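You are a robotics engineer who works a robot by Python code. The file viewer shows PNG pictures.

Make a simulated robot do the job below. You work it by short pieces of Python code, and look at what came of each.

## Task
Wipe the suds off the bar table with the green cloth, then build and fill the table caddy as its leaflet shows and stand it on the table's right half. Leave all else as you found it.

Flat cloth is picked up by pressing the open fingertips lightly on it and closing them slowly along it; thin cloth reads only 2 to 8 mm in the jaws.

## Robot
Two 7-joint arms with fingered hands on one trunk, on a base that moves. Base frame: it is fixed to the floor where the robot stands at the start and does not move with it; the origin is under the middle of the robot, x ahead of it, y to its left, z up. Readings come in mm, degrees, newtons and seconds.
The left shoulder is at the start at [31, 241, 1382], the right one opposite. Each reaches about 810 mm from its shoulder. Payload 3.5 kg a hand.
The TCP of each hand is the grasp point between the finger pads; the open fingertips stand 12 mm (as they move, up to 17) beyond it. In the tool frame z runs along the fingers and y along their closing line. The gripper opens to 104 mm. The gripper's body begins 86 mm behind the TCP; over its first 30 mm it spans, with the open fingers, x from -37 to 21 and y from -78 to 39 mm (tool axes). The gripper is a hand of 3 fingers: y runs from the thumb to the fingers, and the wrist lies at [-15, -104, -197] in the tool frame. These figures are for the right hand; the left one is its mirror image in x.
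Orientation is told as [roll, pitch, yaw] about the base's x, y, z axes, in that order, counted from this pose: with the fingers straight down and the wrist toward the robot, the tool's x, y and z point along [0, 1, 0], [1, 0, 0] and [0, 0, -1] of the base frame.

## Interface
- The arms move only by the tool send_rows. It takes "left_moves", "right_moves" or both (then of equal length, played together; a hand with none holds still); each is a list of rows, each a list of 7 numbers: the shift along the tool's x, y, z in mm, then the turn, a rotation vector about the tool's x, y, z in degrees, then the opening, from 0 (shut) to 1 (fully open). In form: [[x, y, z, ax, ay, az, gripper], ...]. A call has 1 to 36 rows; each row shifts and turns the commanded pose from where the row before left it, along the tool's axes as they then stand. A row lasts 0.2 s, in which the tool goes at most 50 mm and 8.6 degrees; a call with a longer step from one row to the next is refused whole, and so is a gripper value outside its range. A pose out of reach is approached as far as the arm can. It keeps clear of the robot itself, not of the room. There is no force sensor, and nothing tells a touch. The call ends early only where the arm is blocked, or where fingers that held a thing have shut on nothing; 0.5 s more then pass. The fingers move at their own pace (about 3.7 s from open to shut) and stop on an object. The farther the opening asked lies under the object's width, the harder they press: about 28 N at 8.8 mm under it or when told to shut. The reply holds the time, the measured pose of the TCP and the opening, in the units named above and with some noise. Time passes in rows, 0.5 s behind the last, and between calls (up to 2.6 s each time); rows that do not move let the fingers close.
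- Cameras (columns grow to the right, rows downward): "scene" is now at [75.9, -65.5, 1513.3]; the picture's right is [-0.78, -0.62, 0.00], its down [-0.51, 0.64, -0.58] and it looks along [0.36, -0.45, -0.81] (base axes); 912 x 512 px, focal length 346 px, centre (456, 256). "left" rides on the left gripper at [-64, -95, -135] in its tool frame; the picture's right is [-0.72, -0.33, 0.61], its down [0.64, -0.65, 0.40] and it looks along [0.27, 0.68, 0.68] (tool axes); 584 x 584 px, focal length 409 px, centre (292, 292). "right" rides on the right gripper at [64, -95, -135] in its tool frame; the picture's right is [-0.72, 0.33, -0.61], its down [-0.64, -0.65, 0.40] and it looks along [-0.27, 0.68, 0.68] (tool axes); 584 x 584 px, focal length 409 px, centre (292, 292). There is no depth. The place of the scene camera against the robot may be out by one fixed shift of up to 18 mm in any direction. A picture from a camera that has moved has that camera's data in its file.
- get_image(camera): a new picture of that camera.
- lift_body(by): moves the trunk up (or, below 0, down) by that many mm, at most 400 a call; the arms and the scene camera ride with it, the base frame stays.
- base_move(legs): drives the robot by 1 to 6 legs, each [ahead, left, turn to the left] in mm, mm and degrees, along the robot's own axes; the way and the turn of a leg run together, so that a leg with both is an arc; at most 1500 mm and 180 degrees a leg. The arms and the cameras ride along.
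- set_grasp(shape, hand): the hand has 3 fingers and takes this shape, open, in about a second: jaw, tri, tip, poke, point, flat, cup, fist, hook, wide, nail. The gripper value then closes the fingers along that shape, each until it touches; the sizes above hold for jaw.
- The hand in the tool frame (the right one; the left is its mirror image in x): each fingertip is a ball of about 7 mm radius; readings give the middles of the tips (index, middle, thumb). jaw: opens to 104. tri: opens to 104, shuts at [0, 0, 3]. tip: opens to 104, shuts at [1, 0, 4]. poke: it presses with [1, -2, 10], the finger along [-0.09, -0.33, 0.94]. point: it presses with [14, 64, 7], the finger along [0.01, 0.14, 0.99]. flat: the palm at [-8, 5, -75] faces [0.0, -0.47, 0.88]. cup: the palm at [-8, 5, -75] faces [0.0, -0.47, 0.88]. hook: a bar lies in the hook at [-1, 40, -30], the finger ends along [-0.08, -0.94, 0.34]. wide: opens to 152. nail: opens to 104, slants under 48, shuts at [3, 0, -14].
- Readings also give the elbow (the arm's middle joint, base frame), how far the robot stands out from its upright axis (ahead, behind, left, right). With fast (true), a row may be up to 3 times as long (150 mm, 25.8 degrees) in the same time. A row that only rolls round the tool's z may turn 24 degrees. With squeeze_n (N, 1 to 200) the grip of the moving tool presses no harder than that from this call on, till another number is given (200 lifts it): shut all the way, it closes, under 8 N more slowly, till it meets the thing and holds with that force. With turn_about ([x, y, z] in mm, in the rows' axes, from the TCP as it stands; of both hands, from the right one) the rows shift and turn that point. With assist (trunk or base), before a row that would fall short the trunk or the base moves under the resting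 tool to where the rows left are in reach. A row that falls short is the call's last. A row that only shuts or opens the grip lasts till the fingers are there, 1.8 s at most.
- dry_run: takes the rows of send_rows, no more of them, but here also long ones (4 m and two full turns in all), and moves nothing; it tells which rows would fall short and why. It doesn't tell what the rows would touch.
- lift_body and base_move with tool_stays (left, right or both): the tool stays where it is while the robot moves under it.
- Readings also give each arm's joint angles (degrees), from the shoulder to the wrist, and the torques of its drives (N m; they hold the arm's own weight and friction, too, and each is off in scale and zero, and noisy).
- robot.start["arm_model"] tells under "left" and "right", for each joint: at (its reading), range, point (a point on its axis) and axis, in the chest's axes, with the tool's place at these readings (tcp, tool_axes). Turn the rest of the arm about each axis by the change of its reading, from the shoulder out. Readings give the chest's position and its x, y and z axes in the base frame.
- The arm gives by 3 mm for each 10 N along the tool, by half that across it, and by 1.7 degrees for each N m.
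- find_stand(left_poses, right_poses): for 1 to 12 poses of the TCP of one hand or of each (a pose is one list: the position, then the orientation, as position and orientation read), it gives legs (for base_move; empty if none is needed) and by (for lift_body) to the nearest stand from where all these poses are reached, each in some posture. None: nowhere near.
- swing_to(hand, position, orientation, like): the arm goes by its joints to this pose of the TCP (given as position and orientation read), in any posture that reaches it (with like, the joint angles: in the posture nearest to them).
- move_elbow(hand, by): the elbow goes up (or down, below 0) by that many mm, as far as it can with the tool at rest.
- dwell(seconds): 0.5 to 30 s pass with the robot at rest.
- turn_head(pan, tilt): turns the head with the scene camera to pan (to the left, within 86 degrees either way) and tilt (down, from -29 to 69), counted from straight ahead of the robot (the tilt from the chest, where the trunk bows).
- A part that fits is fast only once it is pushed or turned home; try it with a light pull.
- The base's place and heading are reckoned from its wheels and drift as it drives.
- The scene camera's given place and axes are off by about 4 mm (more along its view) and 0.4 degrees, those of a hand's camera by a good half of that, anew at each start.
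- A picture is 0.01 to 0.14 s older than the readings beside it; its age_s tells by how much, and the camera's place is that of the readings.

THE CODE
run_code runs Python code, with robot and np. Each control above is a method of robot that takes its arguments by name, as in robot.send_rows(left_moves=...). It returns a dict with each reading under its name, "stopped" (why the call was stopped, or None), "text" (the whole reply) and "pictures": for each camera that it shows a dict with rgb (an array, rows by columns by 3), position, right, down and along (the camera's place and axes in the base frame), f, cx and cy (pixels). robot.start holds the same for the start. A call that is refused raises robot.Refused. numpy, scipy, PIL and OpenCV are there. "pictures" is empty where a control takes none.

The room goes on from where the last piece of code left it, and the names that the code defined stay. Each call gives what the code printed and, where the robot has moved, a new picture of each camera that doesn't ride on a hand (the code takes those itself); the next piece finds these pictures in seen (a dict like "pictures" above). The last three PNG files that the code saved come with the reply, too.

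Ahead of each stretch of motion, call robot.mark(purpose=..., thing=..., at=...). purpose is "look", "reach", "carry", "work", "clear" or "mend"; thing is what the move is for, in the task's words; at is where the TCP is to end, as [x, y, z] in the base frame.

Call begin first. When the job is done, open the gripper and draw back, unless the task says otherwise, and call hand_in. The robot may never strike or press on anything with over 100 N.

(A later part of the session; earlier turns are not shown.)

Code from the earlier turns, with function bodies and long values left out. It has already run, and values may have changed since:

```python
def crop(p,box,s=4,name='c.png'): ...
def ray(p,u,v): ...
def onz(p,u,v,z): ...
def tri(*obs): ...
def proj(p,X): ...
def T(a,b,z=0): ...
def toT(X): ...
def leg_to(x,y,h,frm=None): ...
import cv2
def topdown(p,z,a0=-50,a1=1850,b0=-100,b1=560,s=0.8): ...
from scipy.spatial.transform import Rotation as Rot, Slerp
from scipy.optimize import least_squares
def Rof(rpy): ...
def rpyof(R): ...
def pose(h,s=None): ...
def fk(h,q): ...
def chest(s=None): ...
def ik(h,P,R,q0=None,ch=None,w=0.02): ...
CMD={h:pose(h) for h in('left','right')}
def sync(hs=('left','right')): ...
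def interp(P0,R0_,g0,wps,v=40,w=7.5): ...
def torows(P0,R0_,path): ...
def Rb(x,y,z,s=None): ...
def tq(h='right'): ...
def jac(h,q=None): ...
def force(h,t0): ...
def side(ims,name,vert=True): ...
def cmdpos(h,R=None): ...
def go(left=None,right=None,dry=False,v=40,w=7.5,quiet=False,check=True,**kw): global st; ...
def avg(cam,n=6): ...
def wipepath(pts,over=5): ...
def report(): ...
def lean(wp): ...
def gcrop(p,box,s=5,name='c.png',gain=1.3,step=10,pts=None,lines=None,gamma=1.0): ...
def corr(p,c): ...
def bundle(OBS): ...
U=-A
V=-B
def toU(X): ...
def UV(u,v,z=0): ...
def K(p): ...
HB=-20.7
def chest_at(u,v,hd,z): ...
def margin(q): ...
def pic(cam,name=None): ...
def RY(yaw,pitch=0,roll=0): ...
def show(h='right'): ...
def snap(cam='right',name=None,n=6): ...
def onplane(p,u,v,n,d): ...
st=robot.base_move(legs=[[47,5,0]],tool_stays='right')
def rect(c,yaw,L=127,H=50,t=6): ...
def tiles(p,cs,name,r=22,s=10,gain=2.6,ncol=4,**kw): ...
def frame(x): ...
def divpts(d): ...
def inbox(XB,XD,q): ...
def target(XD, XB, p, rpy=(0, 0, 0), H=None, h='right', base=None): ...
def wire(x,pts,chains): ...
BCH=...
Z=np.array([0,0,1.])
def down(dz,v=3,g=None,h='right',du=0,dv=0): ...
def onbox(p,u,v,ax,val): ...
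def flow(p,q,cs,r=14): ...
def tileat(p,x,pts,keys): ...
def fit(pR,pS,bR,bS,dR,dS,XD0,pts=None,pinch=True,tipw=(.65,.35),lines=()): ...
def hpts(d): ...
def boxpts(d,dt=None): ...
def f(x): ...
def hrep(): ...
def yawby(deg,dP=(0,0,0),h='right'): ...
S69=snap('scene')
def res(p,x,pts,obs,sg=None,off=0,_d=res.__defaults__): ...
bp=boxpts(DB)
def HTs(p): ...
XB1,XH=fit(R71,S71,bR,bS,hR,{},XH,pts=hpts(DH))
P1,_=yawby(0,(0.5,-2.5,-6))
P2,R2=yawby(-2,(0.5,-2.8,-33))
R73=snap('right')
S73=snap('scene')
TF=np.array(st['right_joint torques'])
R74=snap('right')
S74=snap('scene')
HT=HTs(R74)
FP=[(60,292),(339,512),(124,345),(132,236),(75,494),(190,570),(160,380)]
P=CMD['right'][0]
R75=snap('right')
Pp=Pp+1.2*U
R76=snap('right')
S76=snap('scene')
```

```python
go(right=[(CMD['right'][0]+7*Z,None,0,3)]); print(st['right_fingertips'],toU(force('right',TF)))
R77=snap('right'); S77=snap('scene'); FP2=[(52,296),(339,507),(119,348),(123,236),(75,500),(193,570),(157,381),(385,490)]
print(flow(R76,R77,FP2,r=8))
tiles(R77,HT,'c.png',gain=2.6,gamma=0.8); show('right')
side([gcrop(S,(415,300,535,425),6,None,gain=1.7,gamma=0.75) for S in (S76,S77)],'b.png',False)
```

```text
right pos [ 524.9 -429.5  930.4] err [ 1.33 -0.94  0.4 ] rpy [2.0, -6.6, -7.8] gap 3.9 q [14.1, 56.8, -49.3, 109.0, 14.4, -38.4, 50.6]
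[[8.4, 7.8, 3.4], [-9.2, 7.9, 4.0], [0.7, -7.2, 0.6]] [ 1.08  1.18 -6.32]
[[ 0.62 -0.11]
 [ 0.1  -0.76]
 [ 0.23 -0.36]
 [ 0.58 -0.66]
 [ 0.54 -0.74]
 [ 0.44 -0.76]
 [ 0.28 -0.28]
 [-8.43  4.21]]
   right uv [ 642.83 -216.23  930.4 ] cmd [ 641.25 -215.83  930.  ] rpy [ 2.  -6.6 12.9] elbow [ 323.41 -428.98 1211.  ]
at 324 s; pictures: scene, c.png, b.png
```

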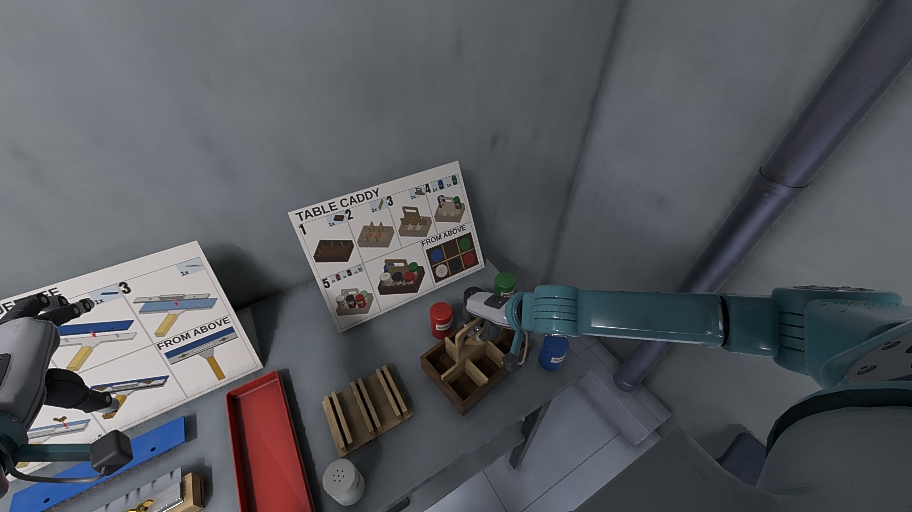

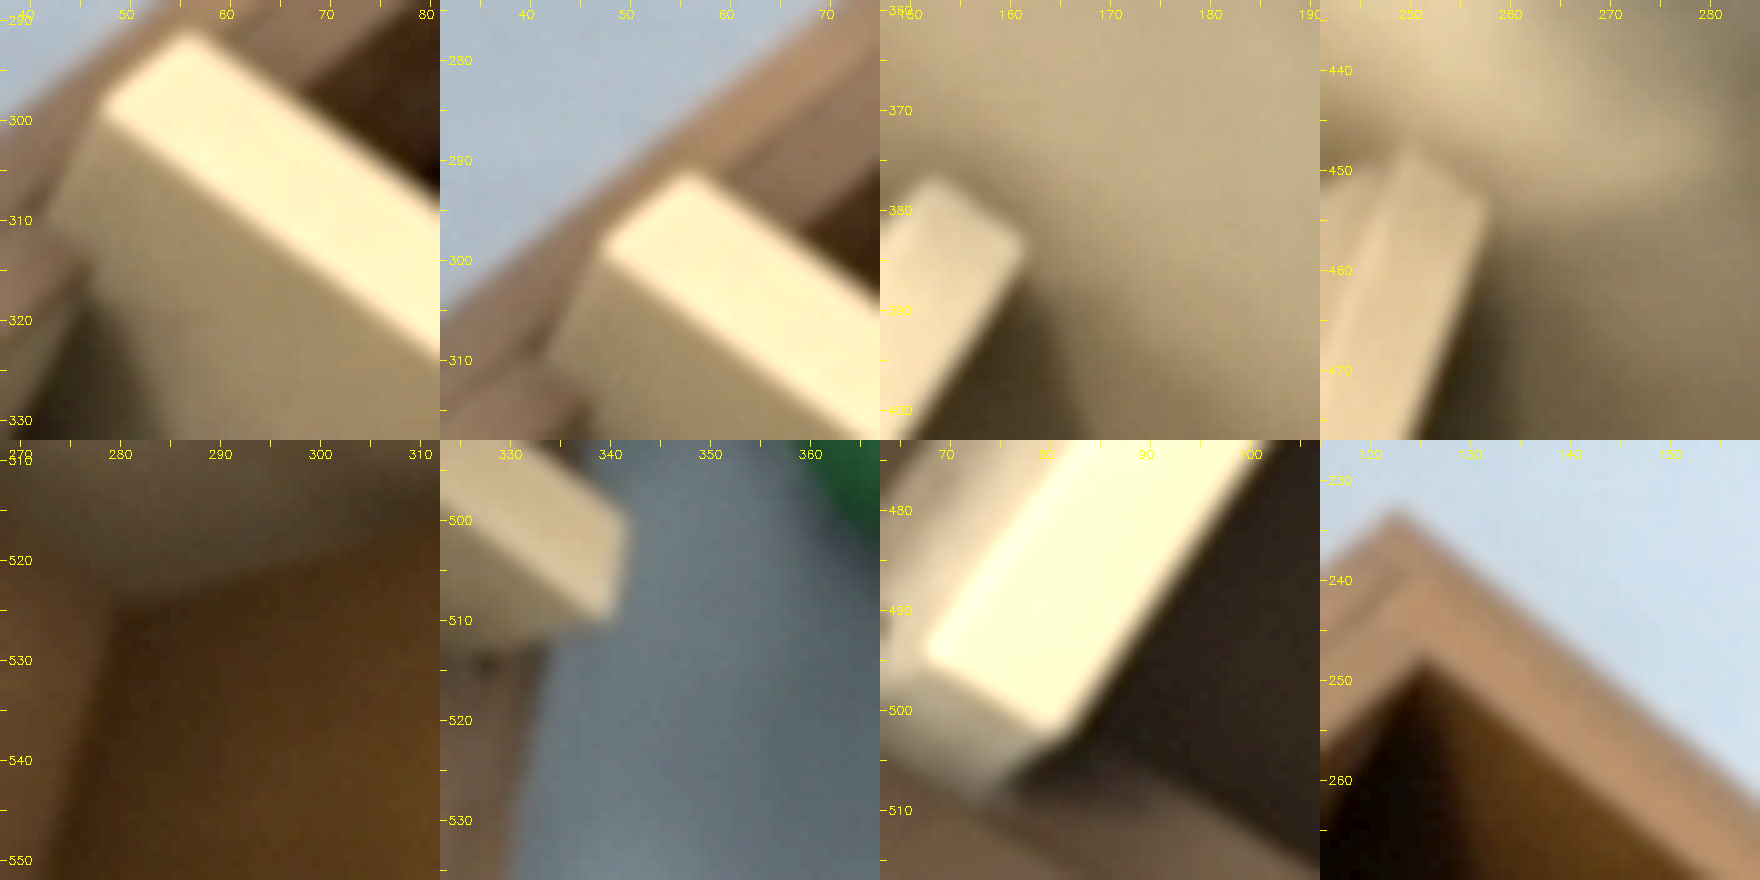

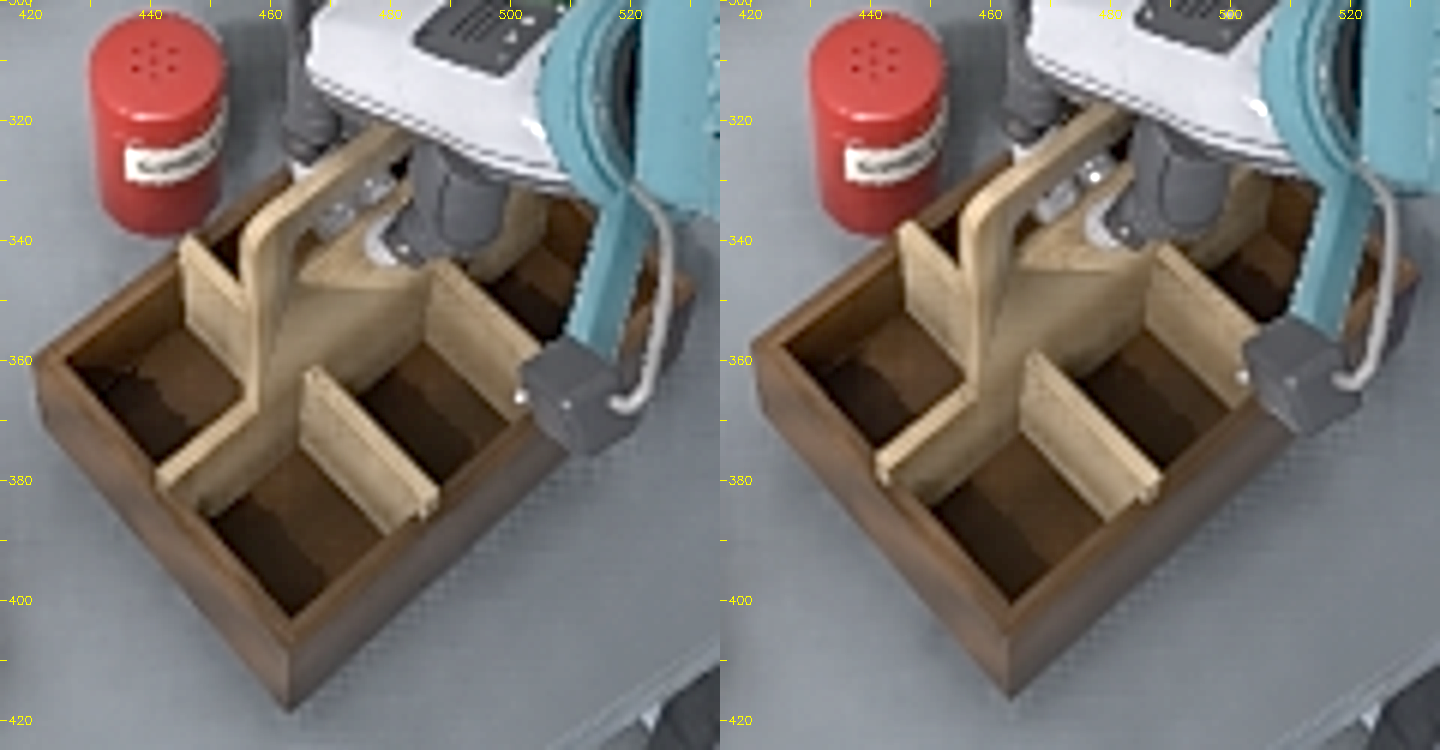

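```python
from scipy.ndimage import map_coordinates, gaussian_filter
from scipy.spatial import ConvexHull
def cyl(c,ax,r,h,n=72,bev=1.5):
    # c: top centre, ax: up axis
    ax=ax/np.linalg.norm(ax); e1=np.cross(ax,[1,0,0]); e1/=np.linalg.norm(e1); e2=np.cross(ax,e1); t=np.linspace(0,2*np.pi,n+1)[:,None]
    ring=np.cos(t)*e1+np.sin(t)*e2
    return [c+(r-bev)*ring,c-bev*ax+r*ring,c-(h-bev)*ax+r*ring,c-h*ax+(r-bev)*ring]
def projN(p,X):
    d=X-np.array(p['position']); z=d@np.array(p['along'])
    return np.c_[p['cx']+p['f']*(d@np.array(p['right']))/z,p['cy']+p['f']*(d@np.array(p['down']))/z]
kS=K(S77); X=UV(600,-200,880); print(proj(kS,X),projN(kS,X[None]))
def silh(k,rings,n=90):
    X=np.concatenate(rings); q=projN(k,X); v=ConvexHull(q).vertices; v=np.r_[v,v[0]]
    s=np.r_[0,np.cumsum(np.linalg.norm(np.diff(q[v],axis=0),axis=1))]; t=np.linspace(0,s[-1],n,endpoint=False)
    i=np.searchsorted(s,t,side='right')-1; w=((t-s[i])/(s[i+1]-s[i]))[:,None]
    d=q[v[i+1]]-q[v[i]]; d/=np.linalg.norm(d,axis=1)[:,None]
    return v[i],v[i+1],w,np.c_[d[:,1],-d[:,0]]
def colmap(p,col):
    a=p['rgb'].astype(float); r,g,b=a[...,0],a[...,1],a[...,2]; s=r+g+b+25
    return {'blue':(b-r)/s*400,'green':(2*g-r-b)/s*300,'red':(r-g-0.6*np.maximum(g-b,0)*3)/s*300,'black':-np.log(s)*80,'white':np.log(np.minimum(np.minimum(r,g),b)+10)*120}[col]
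def jarfit(pics,col,x0,model,prior,sr=(4,2.5,1.5),thr=6,name=None,s=6,skip=None):
    x=np.array(x0,float); ks=[K(p) for p in pics]; ms=[gaussian_filter(colmap(p,col),0.7) for p in pics]
    for rad in sr:
        obs=[]
        for p,k,m in zip(pics,ks,ms):
            rings=model(x); i,j,w,nr=silh(k,rings); X=np.concatenate(rings); q=projN(k,X[i]*(1-w)+X[j]*w)
            rr=rad*(1 if p['cam']=='scene' else 3); t=np.arange(-rr,rr+.01,0.25)
            pts=q[:,None]+t[None,:,None]*nr[:,None]-0.5
            v=map_coordinates(m,[pts[...,1],pts[...,0]],order=3,mode='nearest'); g=-np.gradient(v,0.25,axis=1); b=g.argmax(1)
            ok=(g.max(1)>thr)&(b>0)&(b<len(t)-1)&(q>3).all(1)&(q[:,0]<m.shape[1]-3)&(q[:,1]<m.shape[0]-3)
            if skip is not None: ok&=~skip(p,q)
            obs.append((i[ok],j[ok],w[ok],nr[ok],(q+t[b][:,None]*nr)[ok]))
        def f(x):
            X=np.concatenate(model(x))
            return np.concatenate([((projN(k,X[i]*(1-w)+X[j]*w)-e)*nr).sum(1) for k,(i,j,w,nr,e) in zip(ks,obs)]+[(x-np.array(x0))/np.array(prior)])
        so=least_squares(f,x,loss='cauchy',f_scale=0.7); x=so.x
    ims=[]
    for p,k,o in zip(pics,ks,obs):
        rings=model(x); q=projN(k,np.concatenate(rings)); c=(q.min(0)+q.max(0))/2; r=int((q.max(0)-q.min(0)).max()*0.7); c=c.astype(int)
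        i,j,w,nr=silh(k,rings); X=np.concatenate(rings); L=X[i]*(1-w)+X[j]*w
        im=gcrop(k,(c[0]-r,c[1]-r,c[0]+r,c[1]+r),440/(2*r),None,gain=1.8,gamma=0.8,lines=[list(L[a:a+2]) for a in range(0,88,2)],step=10 if r<50 else 20)
        ims.append(cv2.resize(im,(440,440)))
    print(col,x,'n',[len(o[0]) for o in obs],'med',np.median(np.abs(so.fun)).round(2))
    if name: side(ims,name,False)
    return x,ims
stand=lambda x: cyl(UV(x[0],x[1],x[2]),Z,x[3],x[2]-806)
J={}; ims=[]
for col,uv,p in [('blue',(564,-359),S69),('green',(755,-369),S73),('red',(759,-194),S69),('white',(558,95),S77)]:
    J[col],im=jarfit([p],col,[*uv,888,24],stand,[20,20,4,2]); ims+=im
side(ims,'a.png',False)
```

```text
[482.58 368.52] [[482.58 368.52]]
blue [ 569.97 -361.48  888.34   24.13] n [84] med 0.01
green [ 761.34 -369.85  887.99   23.84] n [60] med 0.22
red [ 758.26 -192.26  887.56   24.12] n [84] med 0.02
white [558.35  96.03 886.12  25.25] n [90] med 0.0
at 324 s; pictures: a.png
```

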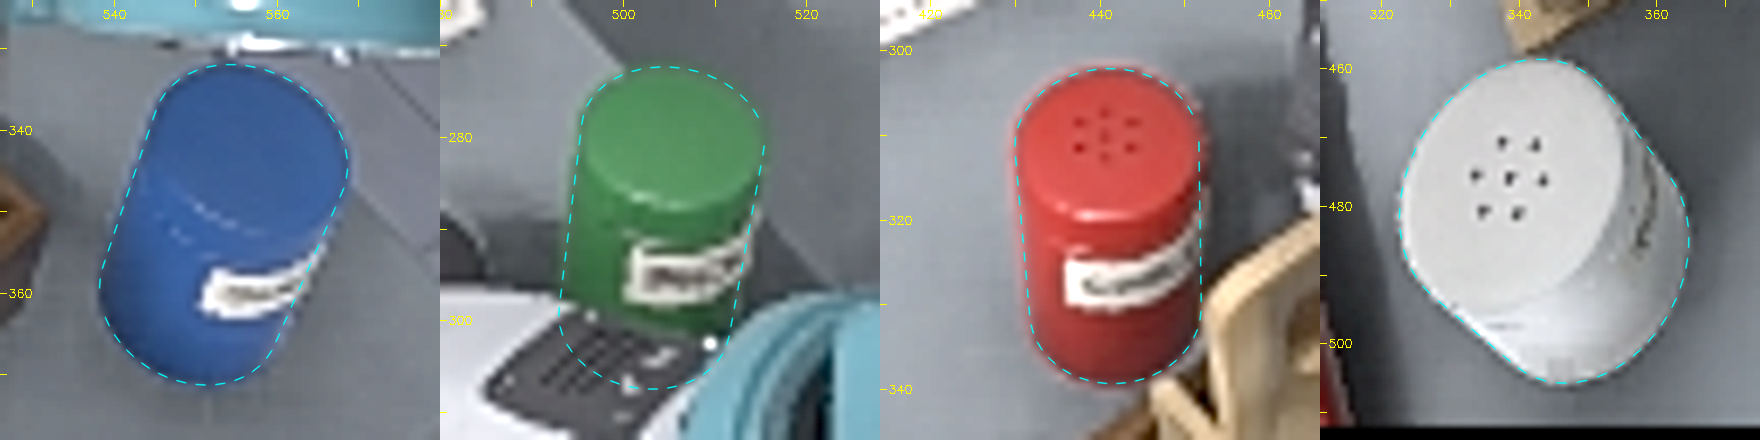

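```python
GT=np.array([-1.5,-0.3,9.0])
def Rj(yaw,tilt,pitch=0): return RY(yaw,pitch,0)@Rot.from_euler('y',-tilt,degrees=True).as_matrix()
def jarpose(uvz,R,below=11.5): return UV(uvz[0],uvz[1],uvz[2]-below)-R@GT
Rb=Rj(-30,15); Pb=jarpose(J['blue'],Rb); print(toU(Pb),rpyof(Rb), toU(Rb@[0,0,-100]))
P0,R0=CMD['right']; Ps=P0+(-5*U+8*V); Ps[2]=916
by=11.0; ey=Rot.from_euler('z',by+HB,degrees=True).apply([0,1,0])
path=[(Ps+30*Z-85*ey,None,0.45,35),(Pb+45*Z,Rb,0.72,30)]
go(right=[(Ps,None,0,4)]+path+[(Pb,None,None)],dry=True)
cb=Ps.copy(); ex=np.cross(ey,Z)
Rpl=Rj(by-45,15); Ppl=cb+31*ex+61*ey; Ppl[2]=891
go(right=[(Pb,Rb,0.72),(Pb+180*Z,None,None),(Ppl+175*Z,Rpl,None),(Ppl,None,None)],dry=True)
```

```text
[ 572.11 -358.36  885.15] [-15.    0.  -50.7] [12.94 22.41 96.59]
17 rows (step 1 ) ['every row is in reach']
23 rows (step 1 ) ['every row is in reach']
at 324 s; pictures: scene
```

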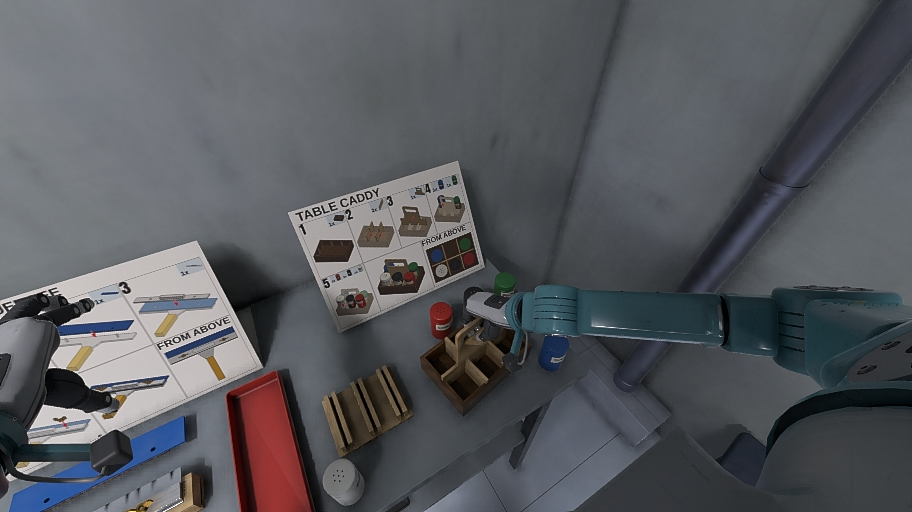

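```python
L=lambda P:[float(x) for x in P]
robot.mark(purpose='work',thing='caddy handle board',at=L(Ps))
go(right=[(Ps+3*Z,None,0,5),(Ps,None,0,2)]); print(toU(force('right',TF)))
robot.mark(purpose='clear',thing='caddy handle board',at=L(path[0][0]))
go(right=[(None,None,0.25)])
robot.mark(purpose='reach',thing='blue sugar jar',at=L(Pb))
go(right=path)
R78=snap('right'); S78=snap('scene')
J['blue'],_=jarfit([R78,S69],'blue',J['blue'],stand,[20,20,4,2],name='a.png')
gcrop(R78,(0,0,584,584),1.6,'b.png',gain=2.0,gamma=0.8,step=20)
gcrop(S78,(400,270,570,430),6,'c.png',gain=1.5,gamma=0.8); print(st['right_fingertips'])
```

```text
right pos [ 523.2 -419.3  917.5] err [1.48 0.01 1.5 ] rpy [2.0, -6.7, -7.9] gap 3.5 q [13.4, 55.2, -50.6, 107.8, 10.8, -37.9, 52.8]
[-1.34 -0.09 -1.35]
right pos [ 523.3 -418.1  915. ] err [ 1.58  1.21 -1.  ] rpy [2.0, -6.5, -7.8] gap 26.2 q [13.4, 55.1, -50.7, 107.6, 10.7, -37.7, 52.7]
right pos [ 410.5 -535.9  929.1] err [ 1.99  1.55 -1.05] rpy [-15.3, 0.0, -50.9] gap 74.1 q [7.2, 60.0, -43.6, 114.6, 5.7, -80.3, 78.5]
blue [ 569.86 -361.81  887.39   24.44] n [86, 84] med 0.13
[[6.4, 45.0, 3.8], [-10.9, 44.4, 3.8], [-0.3, -45.0, 3.2]]
at 330 s; pictures: scene, a.png, b.png, c.png
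```

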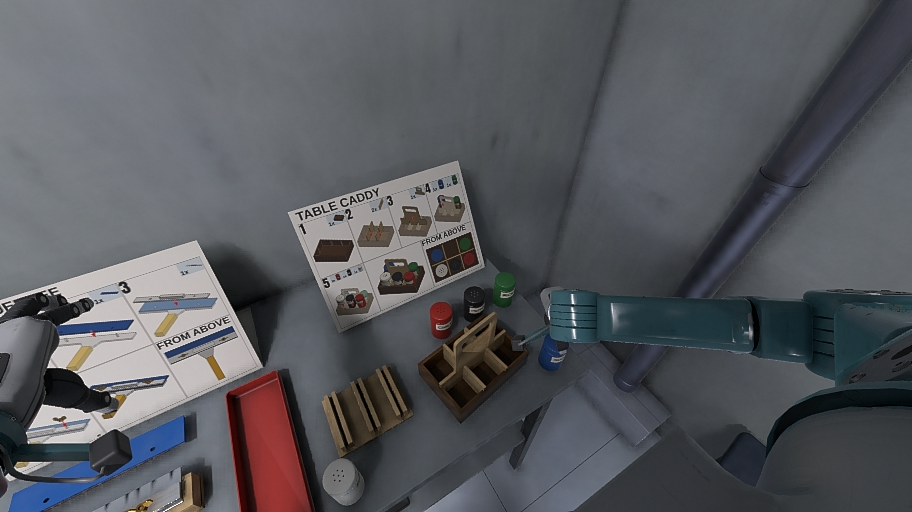

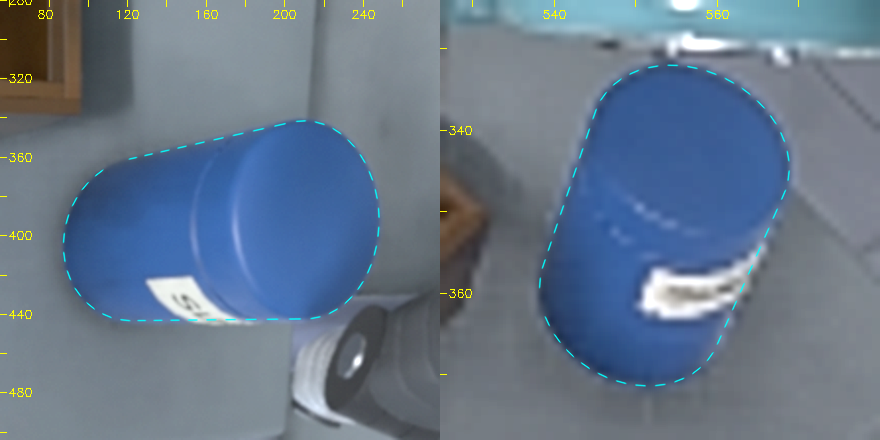

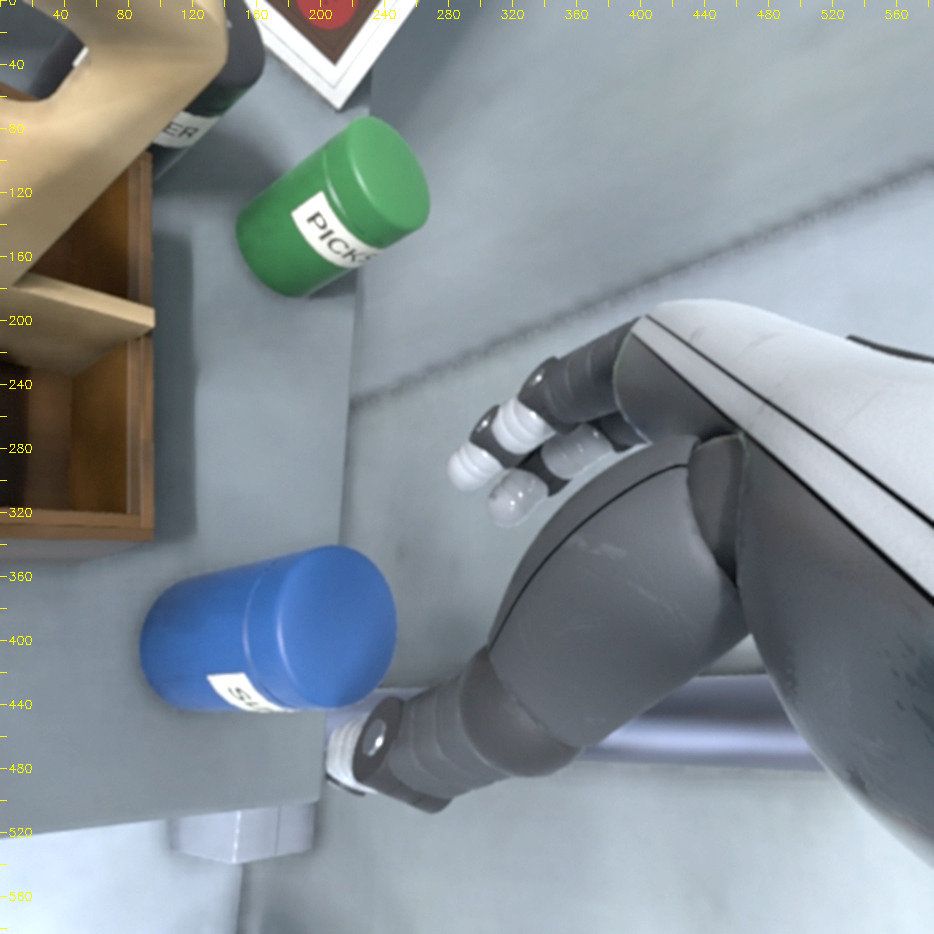

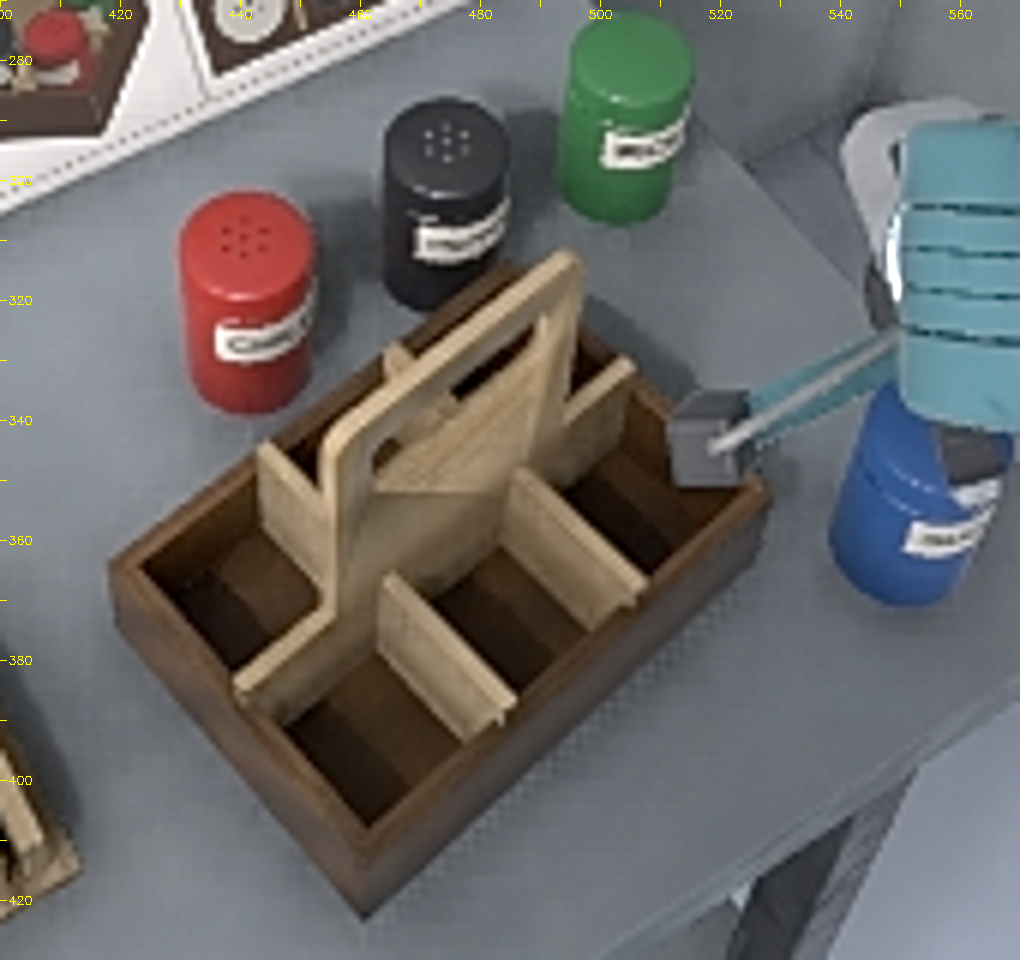

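```python
GT=np.array([-1.5,-0.3,3.8])
ims=[]
for col,x0,ps in [('green',J['green'],[R78,S78]),('black',[758,-283,887.5,24.3],[S78]),('red',J['red'],[S78])]:
    J[col],im=jarfit(ps,col,x0,stand,[20,20,2,1]); ims+=im
side(ims,'a.png',False)
XB1=np.array([638,-208,853.6,0,0,11.0])
tiles(R78,tileat(R78,XB1,bp,['NRo','FRo','Rno'])+[(30,330)],'b.png',gain=2.6,gamma=0.8)
tiles(S78,tileat(S78,XB1,bp,['FLo','NLo','NRo','FRo']),'c.png',r=12,s=18,gain=2.0,gamma=0.8); print(list(bp)[:40])
```

```text
green [ 760.58 -369.2   886.84   24.22] n [84, 84] med 0.25
black [ 759.25 -280.95  888.16   24.05] n [76] med 0.2
red [ 758.4  -192.34  887.27   24.15] n [85] med 0.04
['nRol', 'nRor', 'nRir', 'nRil', 'nLol', 'nLor', 'nLir', 'nLil', 'fRol', 'fRor', 'fRir', 'fRil', 'fLol', 'fLor', 'fLir', 'fLil', 'NLo', 'NLi', 'FLo', 'FLi', 'NRo', 'NRi', 'FRo', 'FRi', 'NLb', 'NRb', 'Lni', 'Lfi', 'Lno', 'Lfo', 'Rno', 'Rfo', 'Rfi', 'Rni', 'DLtnl', 'DLtfl', 'DLbnl', 'DLbfl', 'DLsnl', 'DLsfl']
at 330 s; pictures: a.png, b.png, c.png
```

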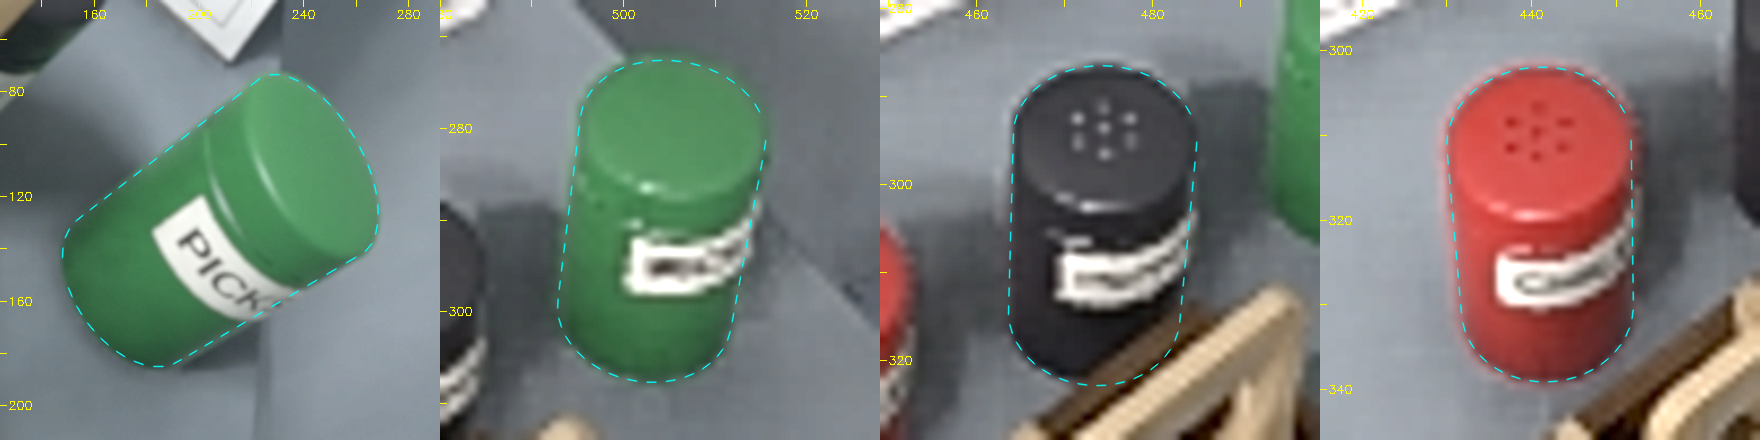

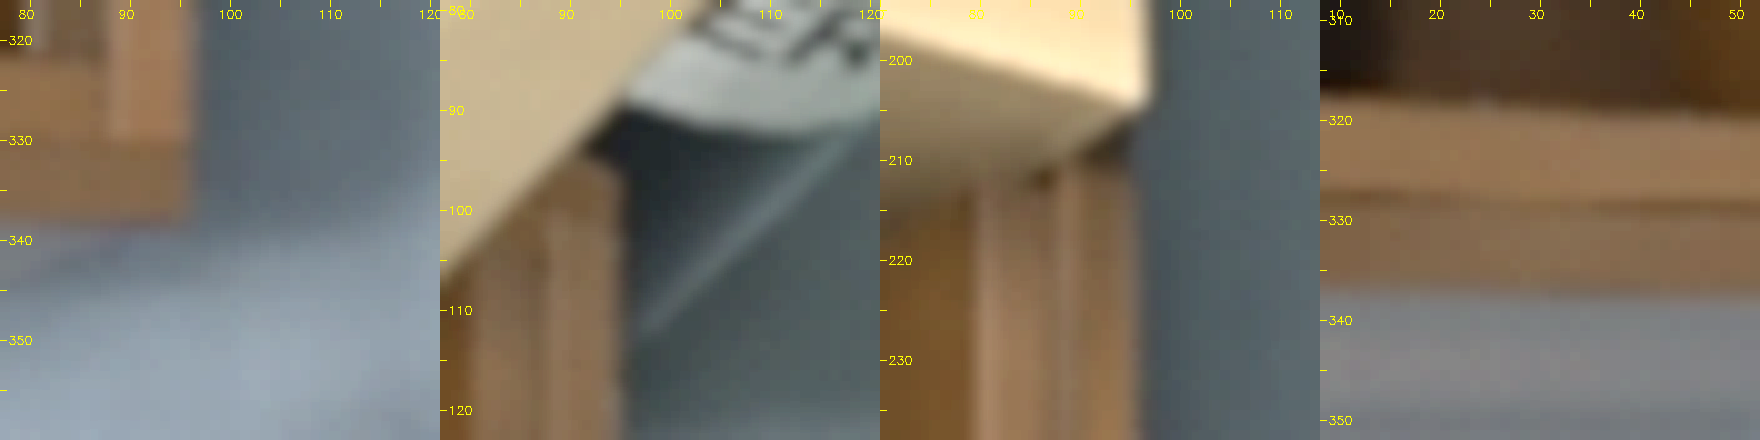

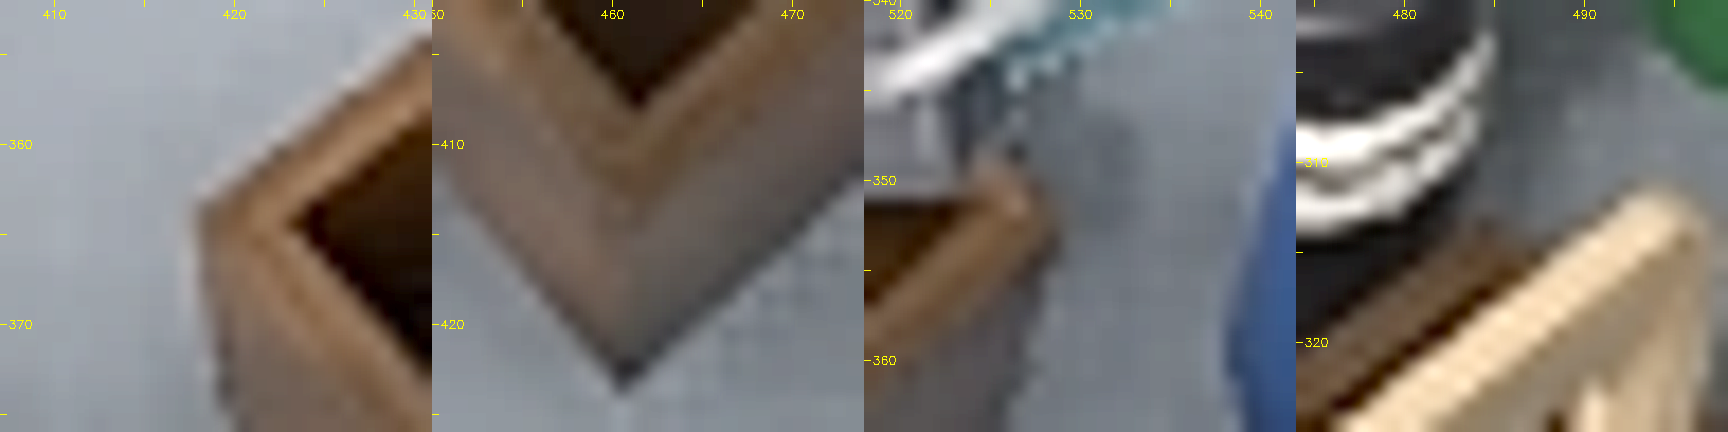

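```python
bS={'FLo':(417.7,364.3),'FLi':(423.2,364.4),'NLi':(461.3,408.5),'NLo':(460.5,412.7),'NLb':(460.5,424),'NRo':(529,352.7),'FRo':(484.5,313)}
def boxfit(pR,bR,pS,bS):
    kR,kS=K(pR),K(pS)
    f=lambda x: np.r_[res(kR,x[:6],bp,bR),res(kS,x[:6],bp,bS,0.4,x[6:]),x[6:]/0.7,x[3:5]/0.1,(x[2]-853.5)/0.7]
    s=least_squares(f,np.r_[XB1,0,0]); print('box',s.x,'rms',np.sqrt(np.mean(s.fun**2)).round(2)); return s.x[:6]
XB1=boxfit(R78,{'NRo':(96.3,339),'NRi':(80.5,322),'FRo':(95.3,97),'Rno':(87.5,213),'Rni':(79.3,212)},S78,bS); XB=XB1.copy()
def BX(x,y,z=0): c,R=frame(XB1); X=c+R@np.array([x,y,0.]); X[2]=z; return X
Pb=jarpose(J['blue'],Rb)-np.array([1.2,0.6,0])
robot.mark(purpose='reach',thing='blue sugar jar',at=L(Pb))
go(right=[(Pb+10*Z,Rb,0.66,20),(Pb,Rb,0.62,10)])
go(right=[(None,None,0.3)],squeeze_n=14); print(st['right_fingertips'])
R79=snap('right'); gcrop(R79,(0,0,584,584),1.6,'b.png',gain=2.0,gamma=0.8,step=20)
```

```text
box [ 636.43 -205.45  855.26   -0.01    0.01   11.42   -0.53   -0.62] rms 1.33
right pos [ 407.9 -539.4  879.2] err [ 1.85 -0.22  0.02] rpy [-15.2, 0.0, -50.6] gap 63.0 q [5.8, 55.0, -45.5, 104.7, 0.5, -73.2, 79.6]
right pos [ 407.7 -539.4  879.1] err [ 1.65 -0.22 -0.08] rpy [-15.1, 0.1, -50.6] gap 44.2 q [5.8, 55.0, -45.5, 104.7, 0.5, -73.1, 79.7]
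[[6.0, 28.0, 4.0], [-11.2, 29.8, 3.3], [0.7, -29.6, 2.5]]
at 332 s; pictures: scene, b.png
```

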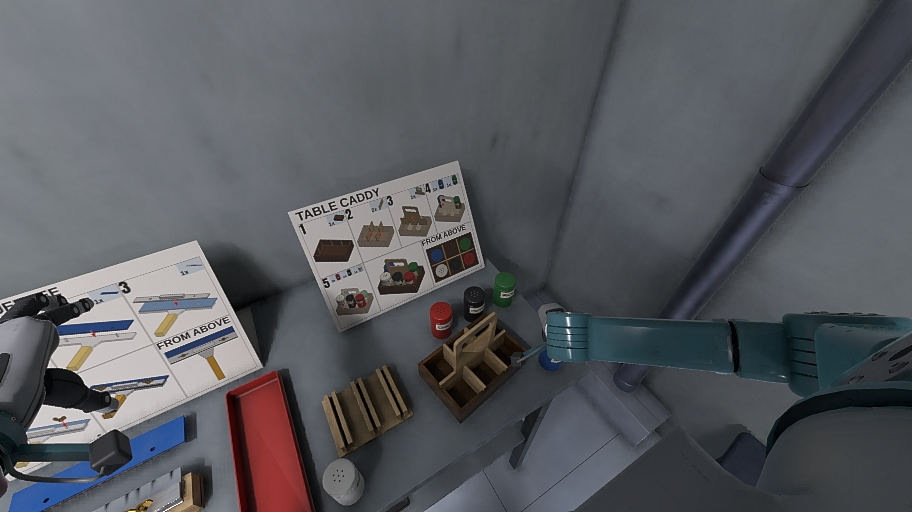

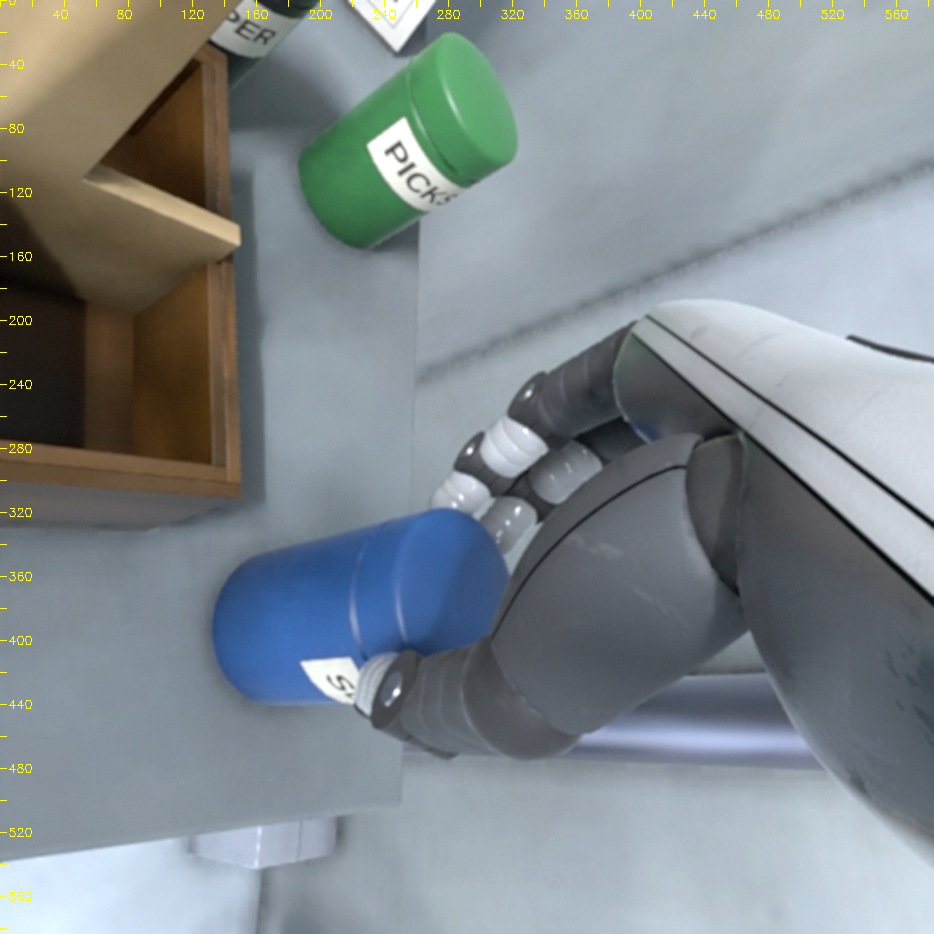

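```python
by=XB1[5]; Rpl=Rj(by-45,15); off=lambda R: -(R@GT)*[1,1,0]
robot.mark(purpose='carry',thing='blue sugar jar',at=L(BX(31,61.3,885)+off(Rpl)))
Pc=CMD['right'][0]
go(right=[(Pc+25*Z,None,None,12),(BX(-80,-105,1010),None,None,40),(BX(-45,-45,1066),None,None,40),(BX(10,25,1070),Rpl,None,40),(BX(40,61,1052)+off(Rpl),None,None,30),(BX(34,61.3,950)+off(Rpl),None,None,28)])
R80=snap('right'); S80=snap('scene'); print(st['right_fingertips'])
def held(x): return cyl(UV(*x[:3]),UV(np.tan(np.radians(x[3])),np.tan(np.radians(x[4])),1)-UV(0,0,0),24.4,81.4)
def heldfit(pics,col,name='a.png',below=11.5,**kw):
    P,R=pose('right'); tp=np.array(st['right_fingertips']); g=P+R@((tp[0]+tp[1])/4+tp[2]/2)
    x,_=jarfit(pics,col,[*toU(g+below*Z),0,0],held,[1,1,1,3,3],name=name,**kw)
    rg=held(x); cb,Rb_=frame(XB1); top=rg[0][:-1].mean(0); bot=rg[3][:-1].mean(0)
    print('top',Rb_.T@(top-cb),'bottom',Rb_.T@(bot-cb),'bottom z',bot[2].round(1)); return top,bot
top,bot=heldfit([R80,S80],'blue')
gcrop(R80,(0,0,584,584),1.8,'b.png',gain=2.0,gamma=0.8,step=20)
gcrop(K(R80),(0,200,400,584),3,'c.png',gain=2.4,gamma=0.8,step=20,lines=wire(XB1,bp,BCH))
```

```text
right pos [ 569.1 -361.1  949.4] err [ 0.79 -0.15 -0.6 ] rpy [-15.4, 0.2, -54.1] gap 42.5 q [62.1, 26.0, -98.8, 95.6, 30.3, -98.6, 106.9]
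[[6.0, 28.0, 4.0], [-11.5, 30.0, 4.1], [0.3, -30.1, 3.0]]
blue [ 656.59 -138.02  957.31    0.55   -0.56] n [65, 43] med 0.41
top [ 33.09  62.08 102.07] bottom [32.5  63.03 20.68] bottom z 875.9
at 336 s; pictures: scene, a.png, b.png, c.png
```

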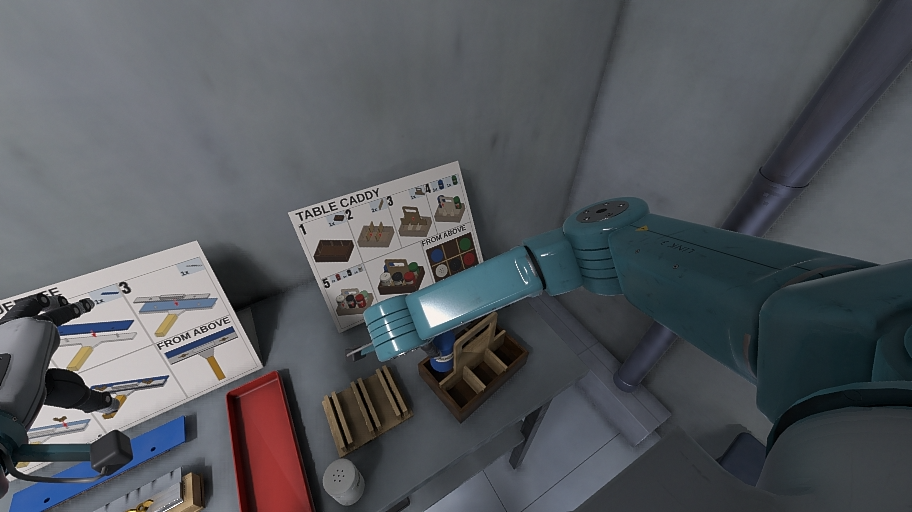

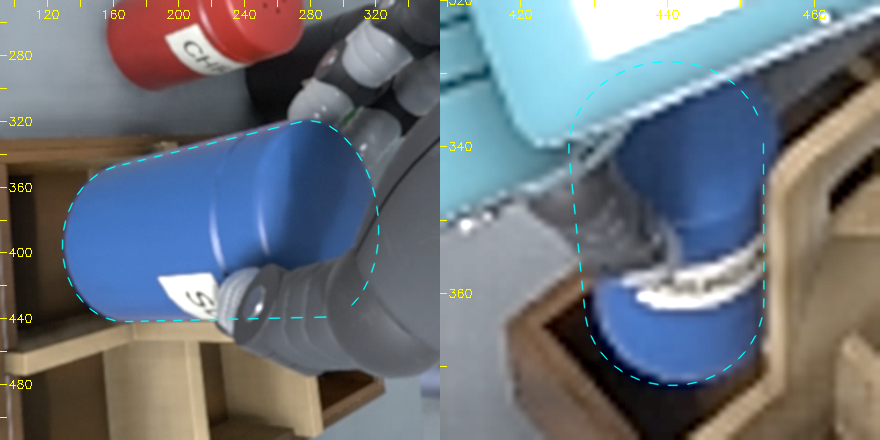

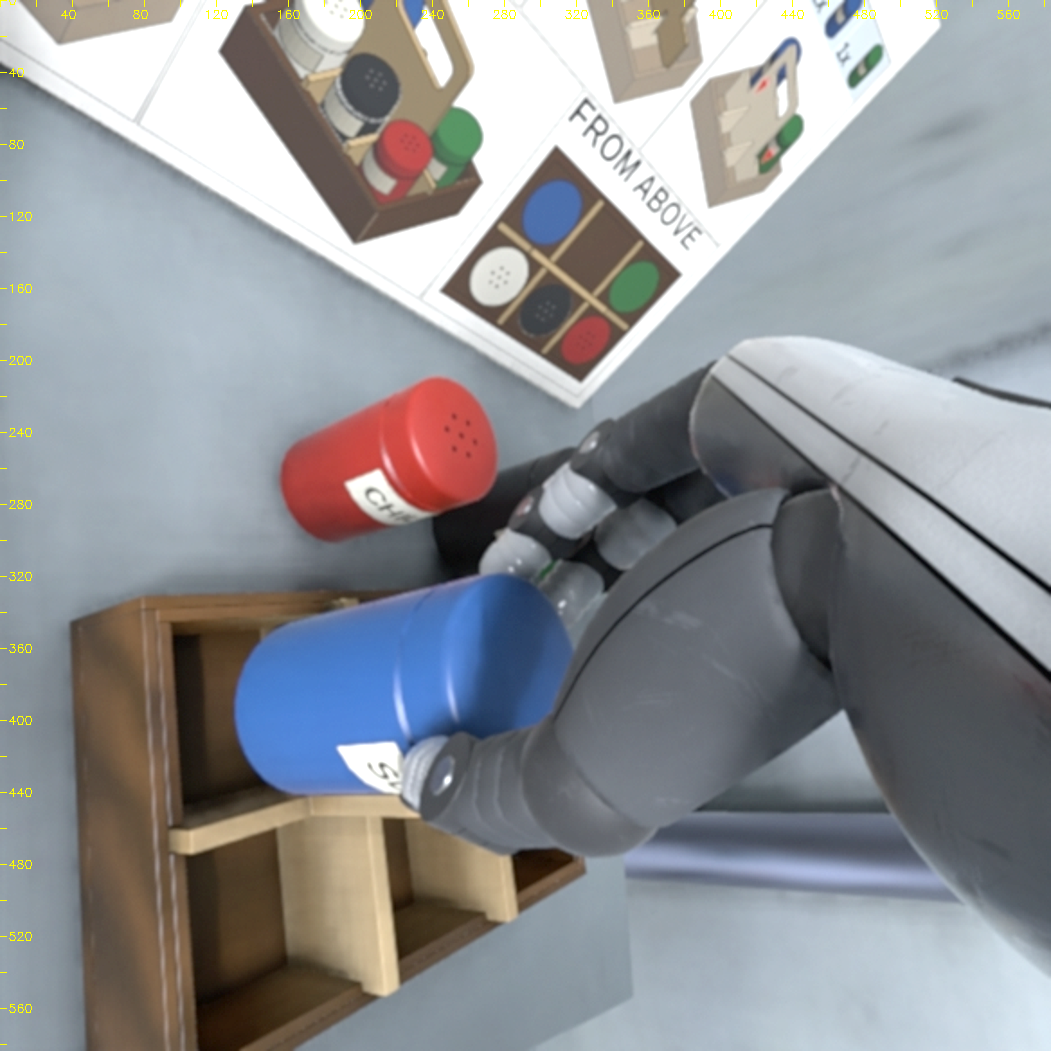

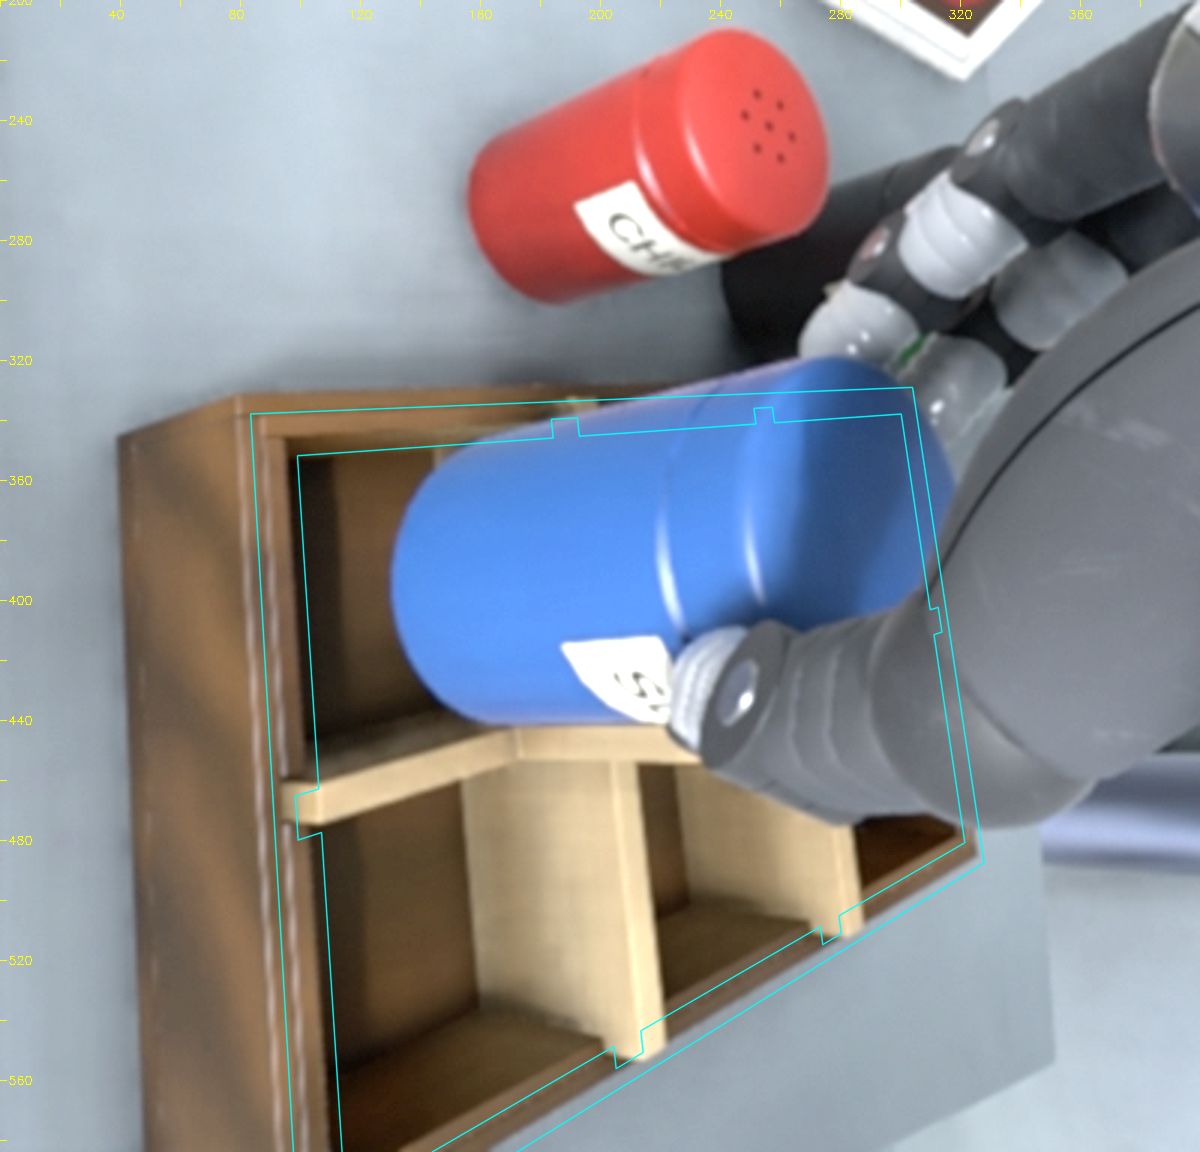

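```python
def local(pR,bR):
    kR=K(pR); f=lambda x: np.r_[res(kR,x,bp,bR,1.0),(x-XB)[2:]/[1.5,0.1,0.1,0.3]]
    s=least_squares(f,XB); print('box here',s.x,'rms',np.sqrt(np.mean(s.fun**2)).round(2)); return s.x
XB[2]=854
XB1=local(R80,{'FLo':(79.3,331.7),'FLi':(95.5,346),'Lno':(94.5,473.5),'NRo':(325,484),'NRi':(319,477)})
top,bot=heldfit([R80],'blue')
d=BX(31.3,61.5,bot[2])-bot; print('shift',toU(d),'drop',bot[2]-(XB1[2]-41.8))
```

```text
box here [ 639.43 -203.45  853.99   -0.01    0.01   11.38] rms 0.2
blue [ 656.44 -137.54  957.69    0.42   -0.35] n [65] med 0.48
top [ 29.67  61.24 103.71] bottom [29.2  61.86 22.32] bottom z 876.3
shift [2.13 0.05 0.  ] drop 64.10066396491652
at 336 s; pictures: a.png
```

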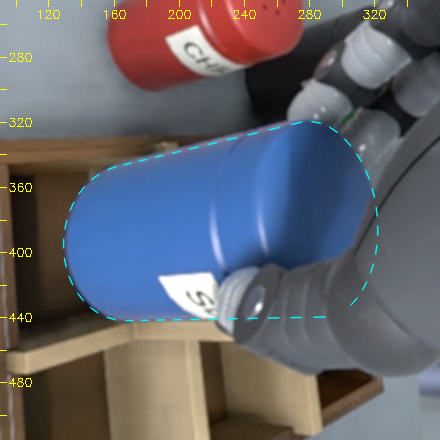

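```python
TF=np.array(st['right_joint torques']); Pc=CMD['right'][0]+d
go(right=[(Pc-6*Z,None,None,7),(Pc-30*Z,None,None,8),(Pc-58*Z,None,None,10),(Pc-65*Z,None,None,3.5)])
print(st['right_fingertips'],toU(force('right',TF)))
R81=snap('right'); S81=snap('scene'); top,bot=heldfit([R81],'blue')
gcrop(R81,(0,0,584,584),1.8,'b.png',gain=2.0,gamma=0.8,step=20)
```

```text
right pos [ 571.  -362.7  885.8] err [ 0.68 -1.04  0.8 ] rpy [-15.4, 0.1, -54.2] gap 42.5 q [57.1, 21.5, -101.6, 83.3, 26.6, -90.2, 108.0]
[[6.0, 28.0, 4.0], [-11.5, 30.0, 4.1], [0.3, -30.1, 3.0]] [-0.25 -0.25  3.78]
blue [ 658.55 -138.76  896.85   -1.23  -14.38] n [35] med 1.04
top [31.5  59.64 42.87] bottom [ 37.16  79.14 -35.96] bottom z 818.0
at 338 s; pictures: scene, a.png, b.png
```

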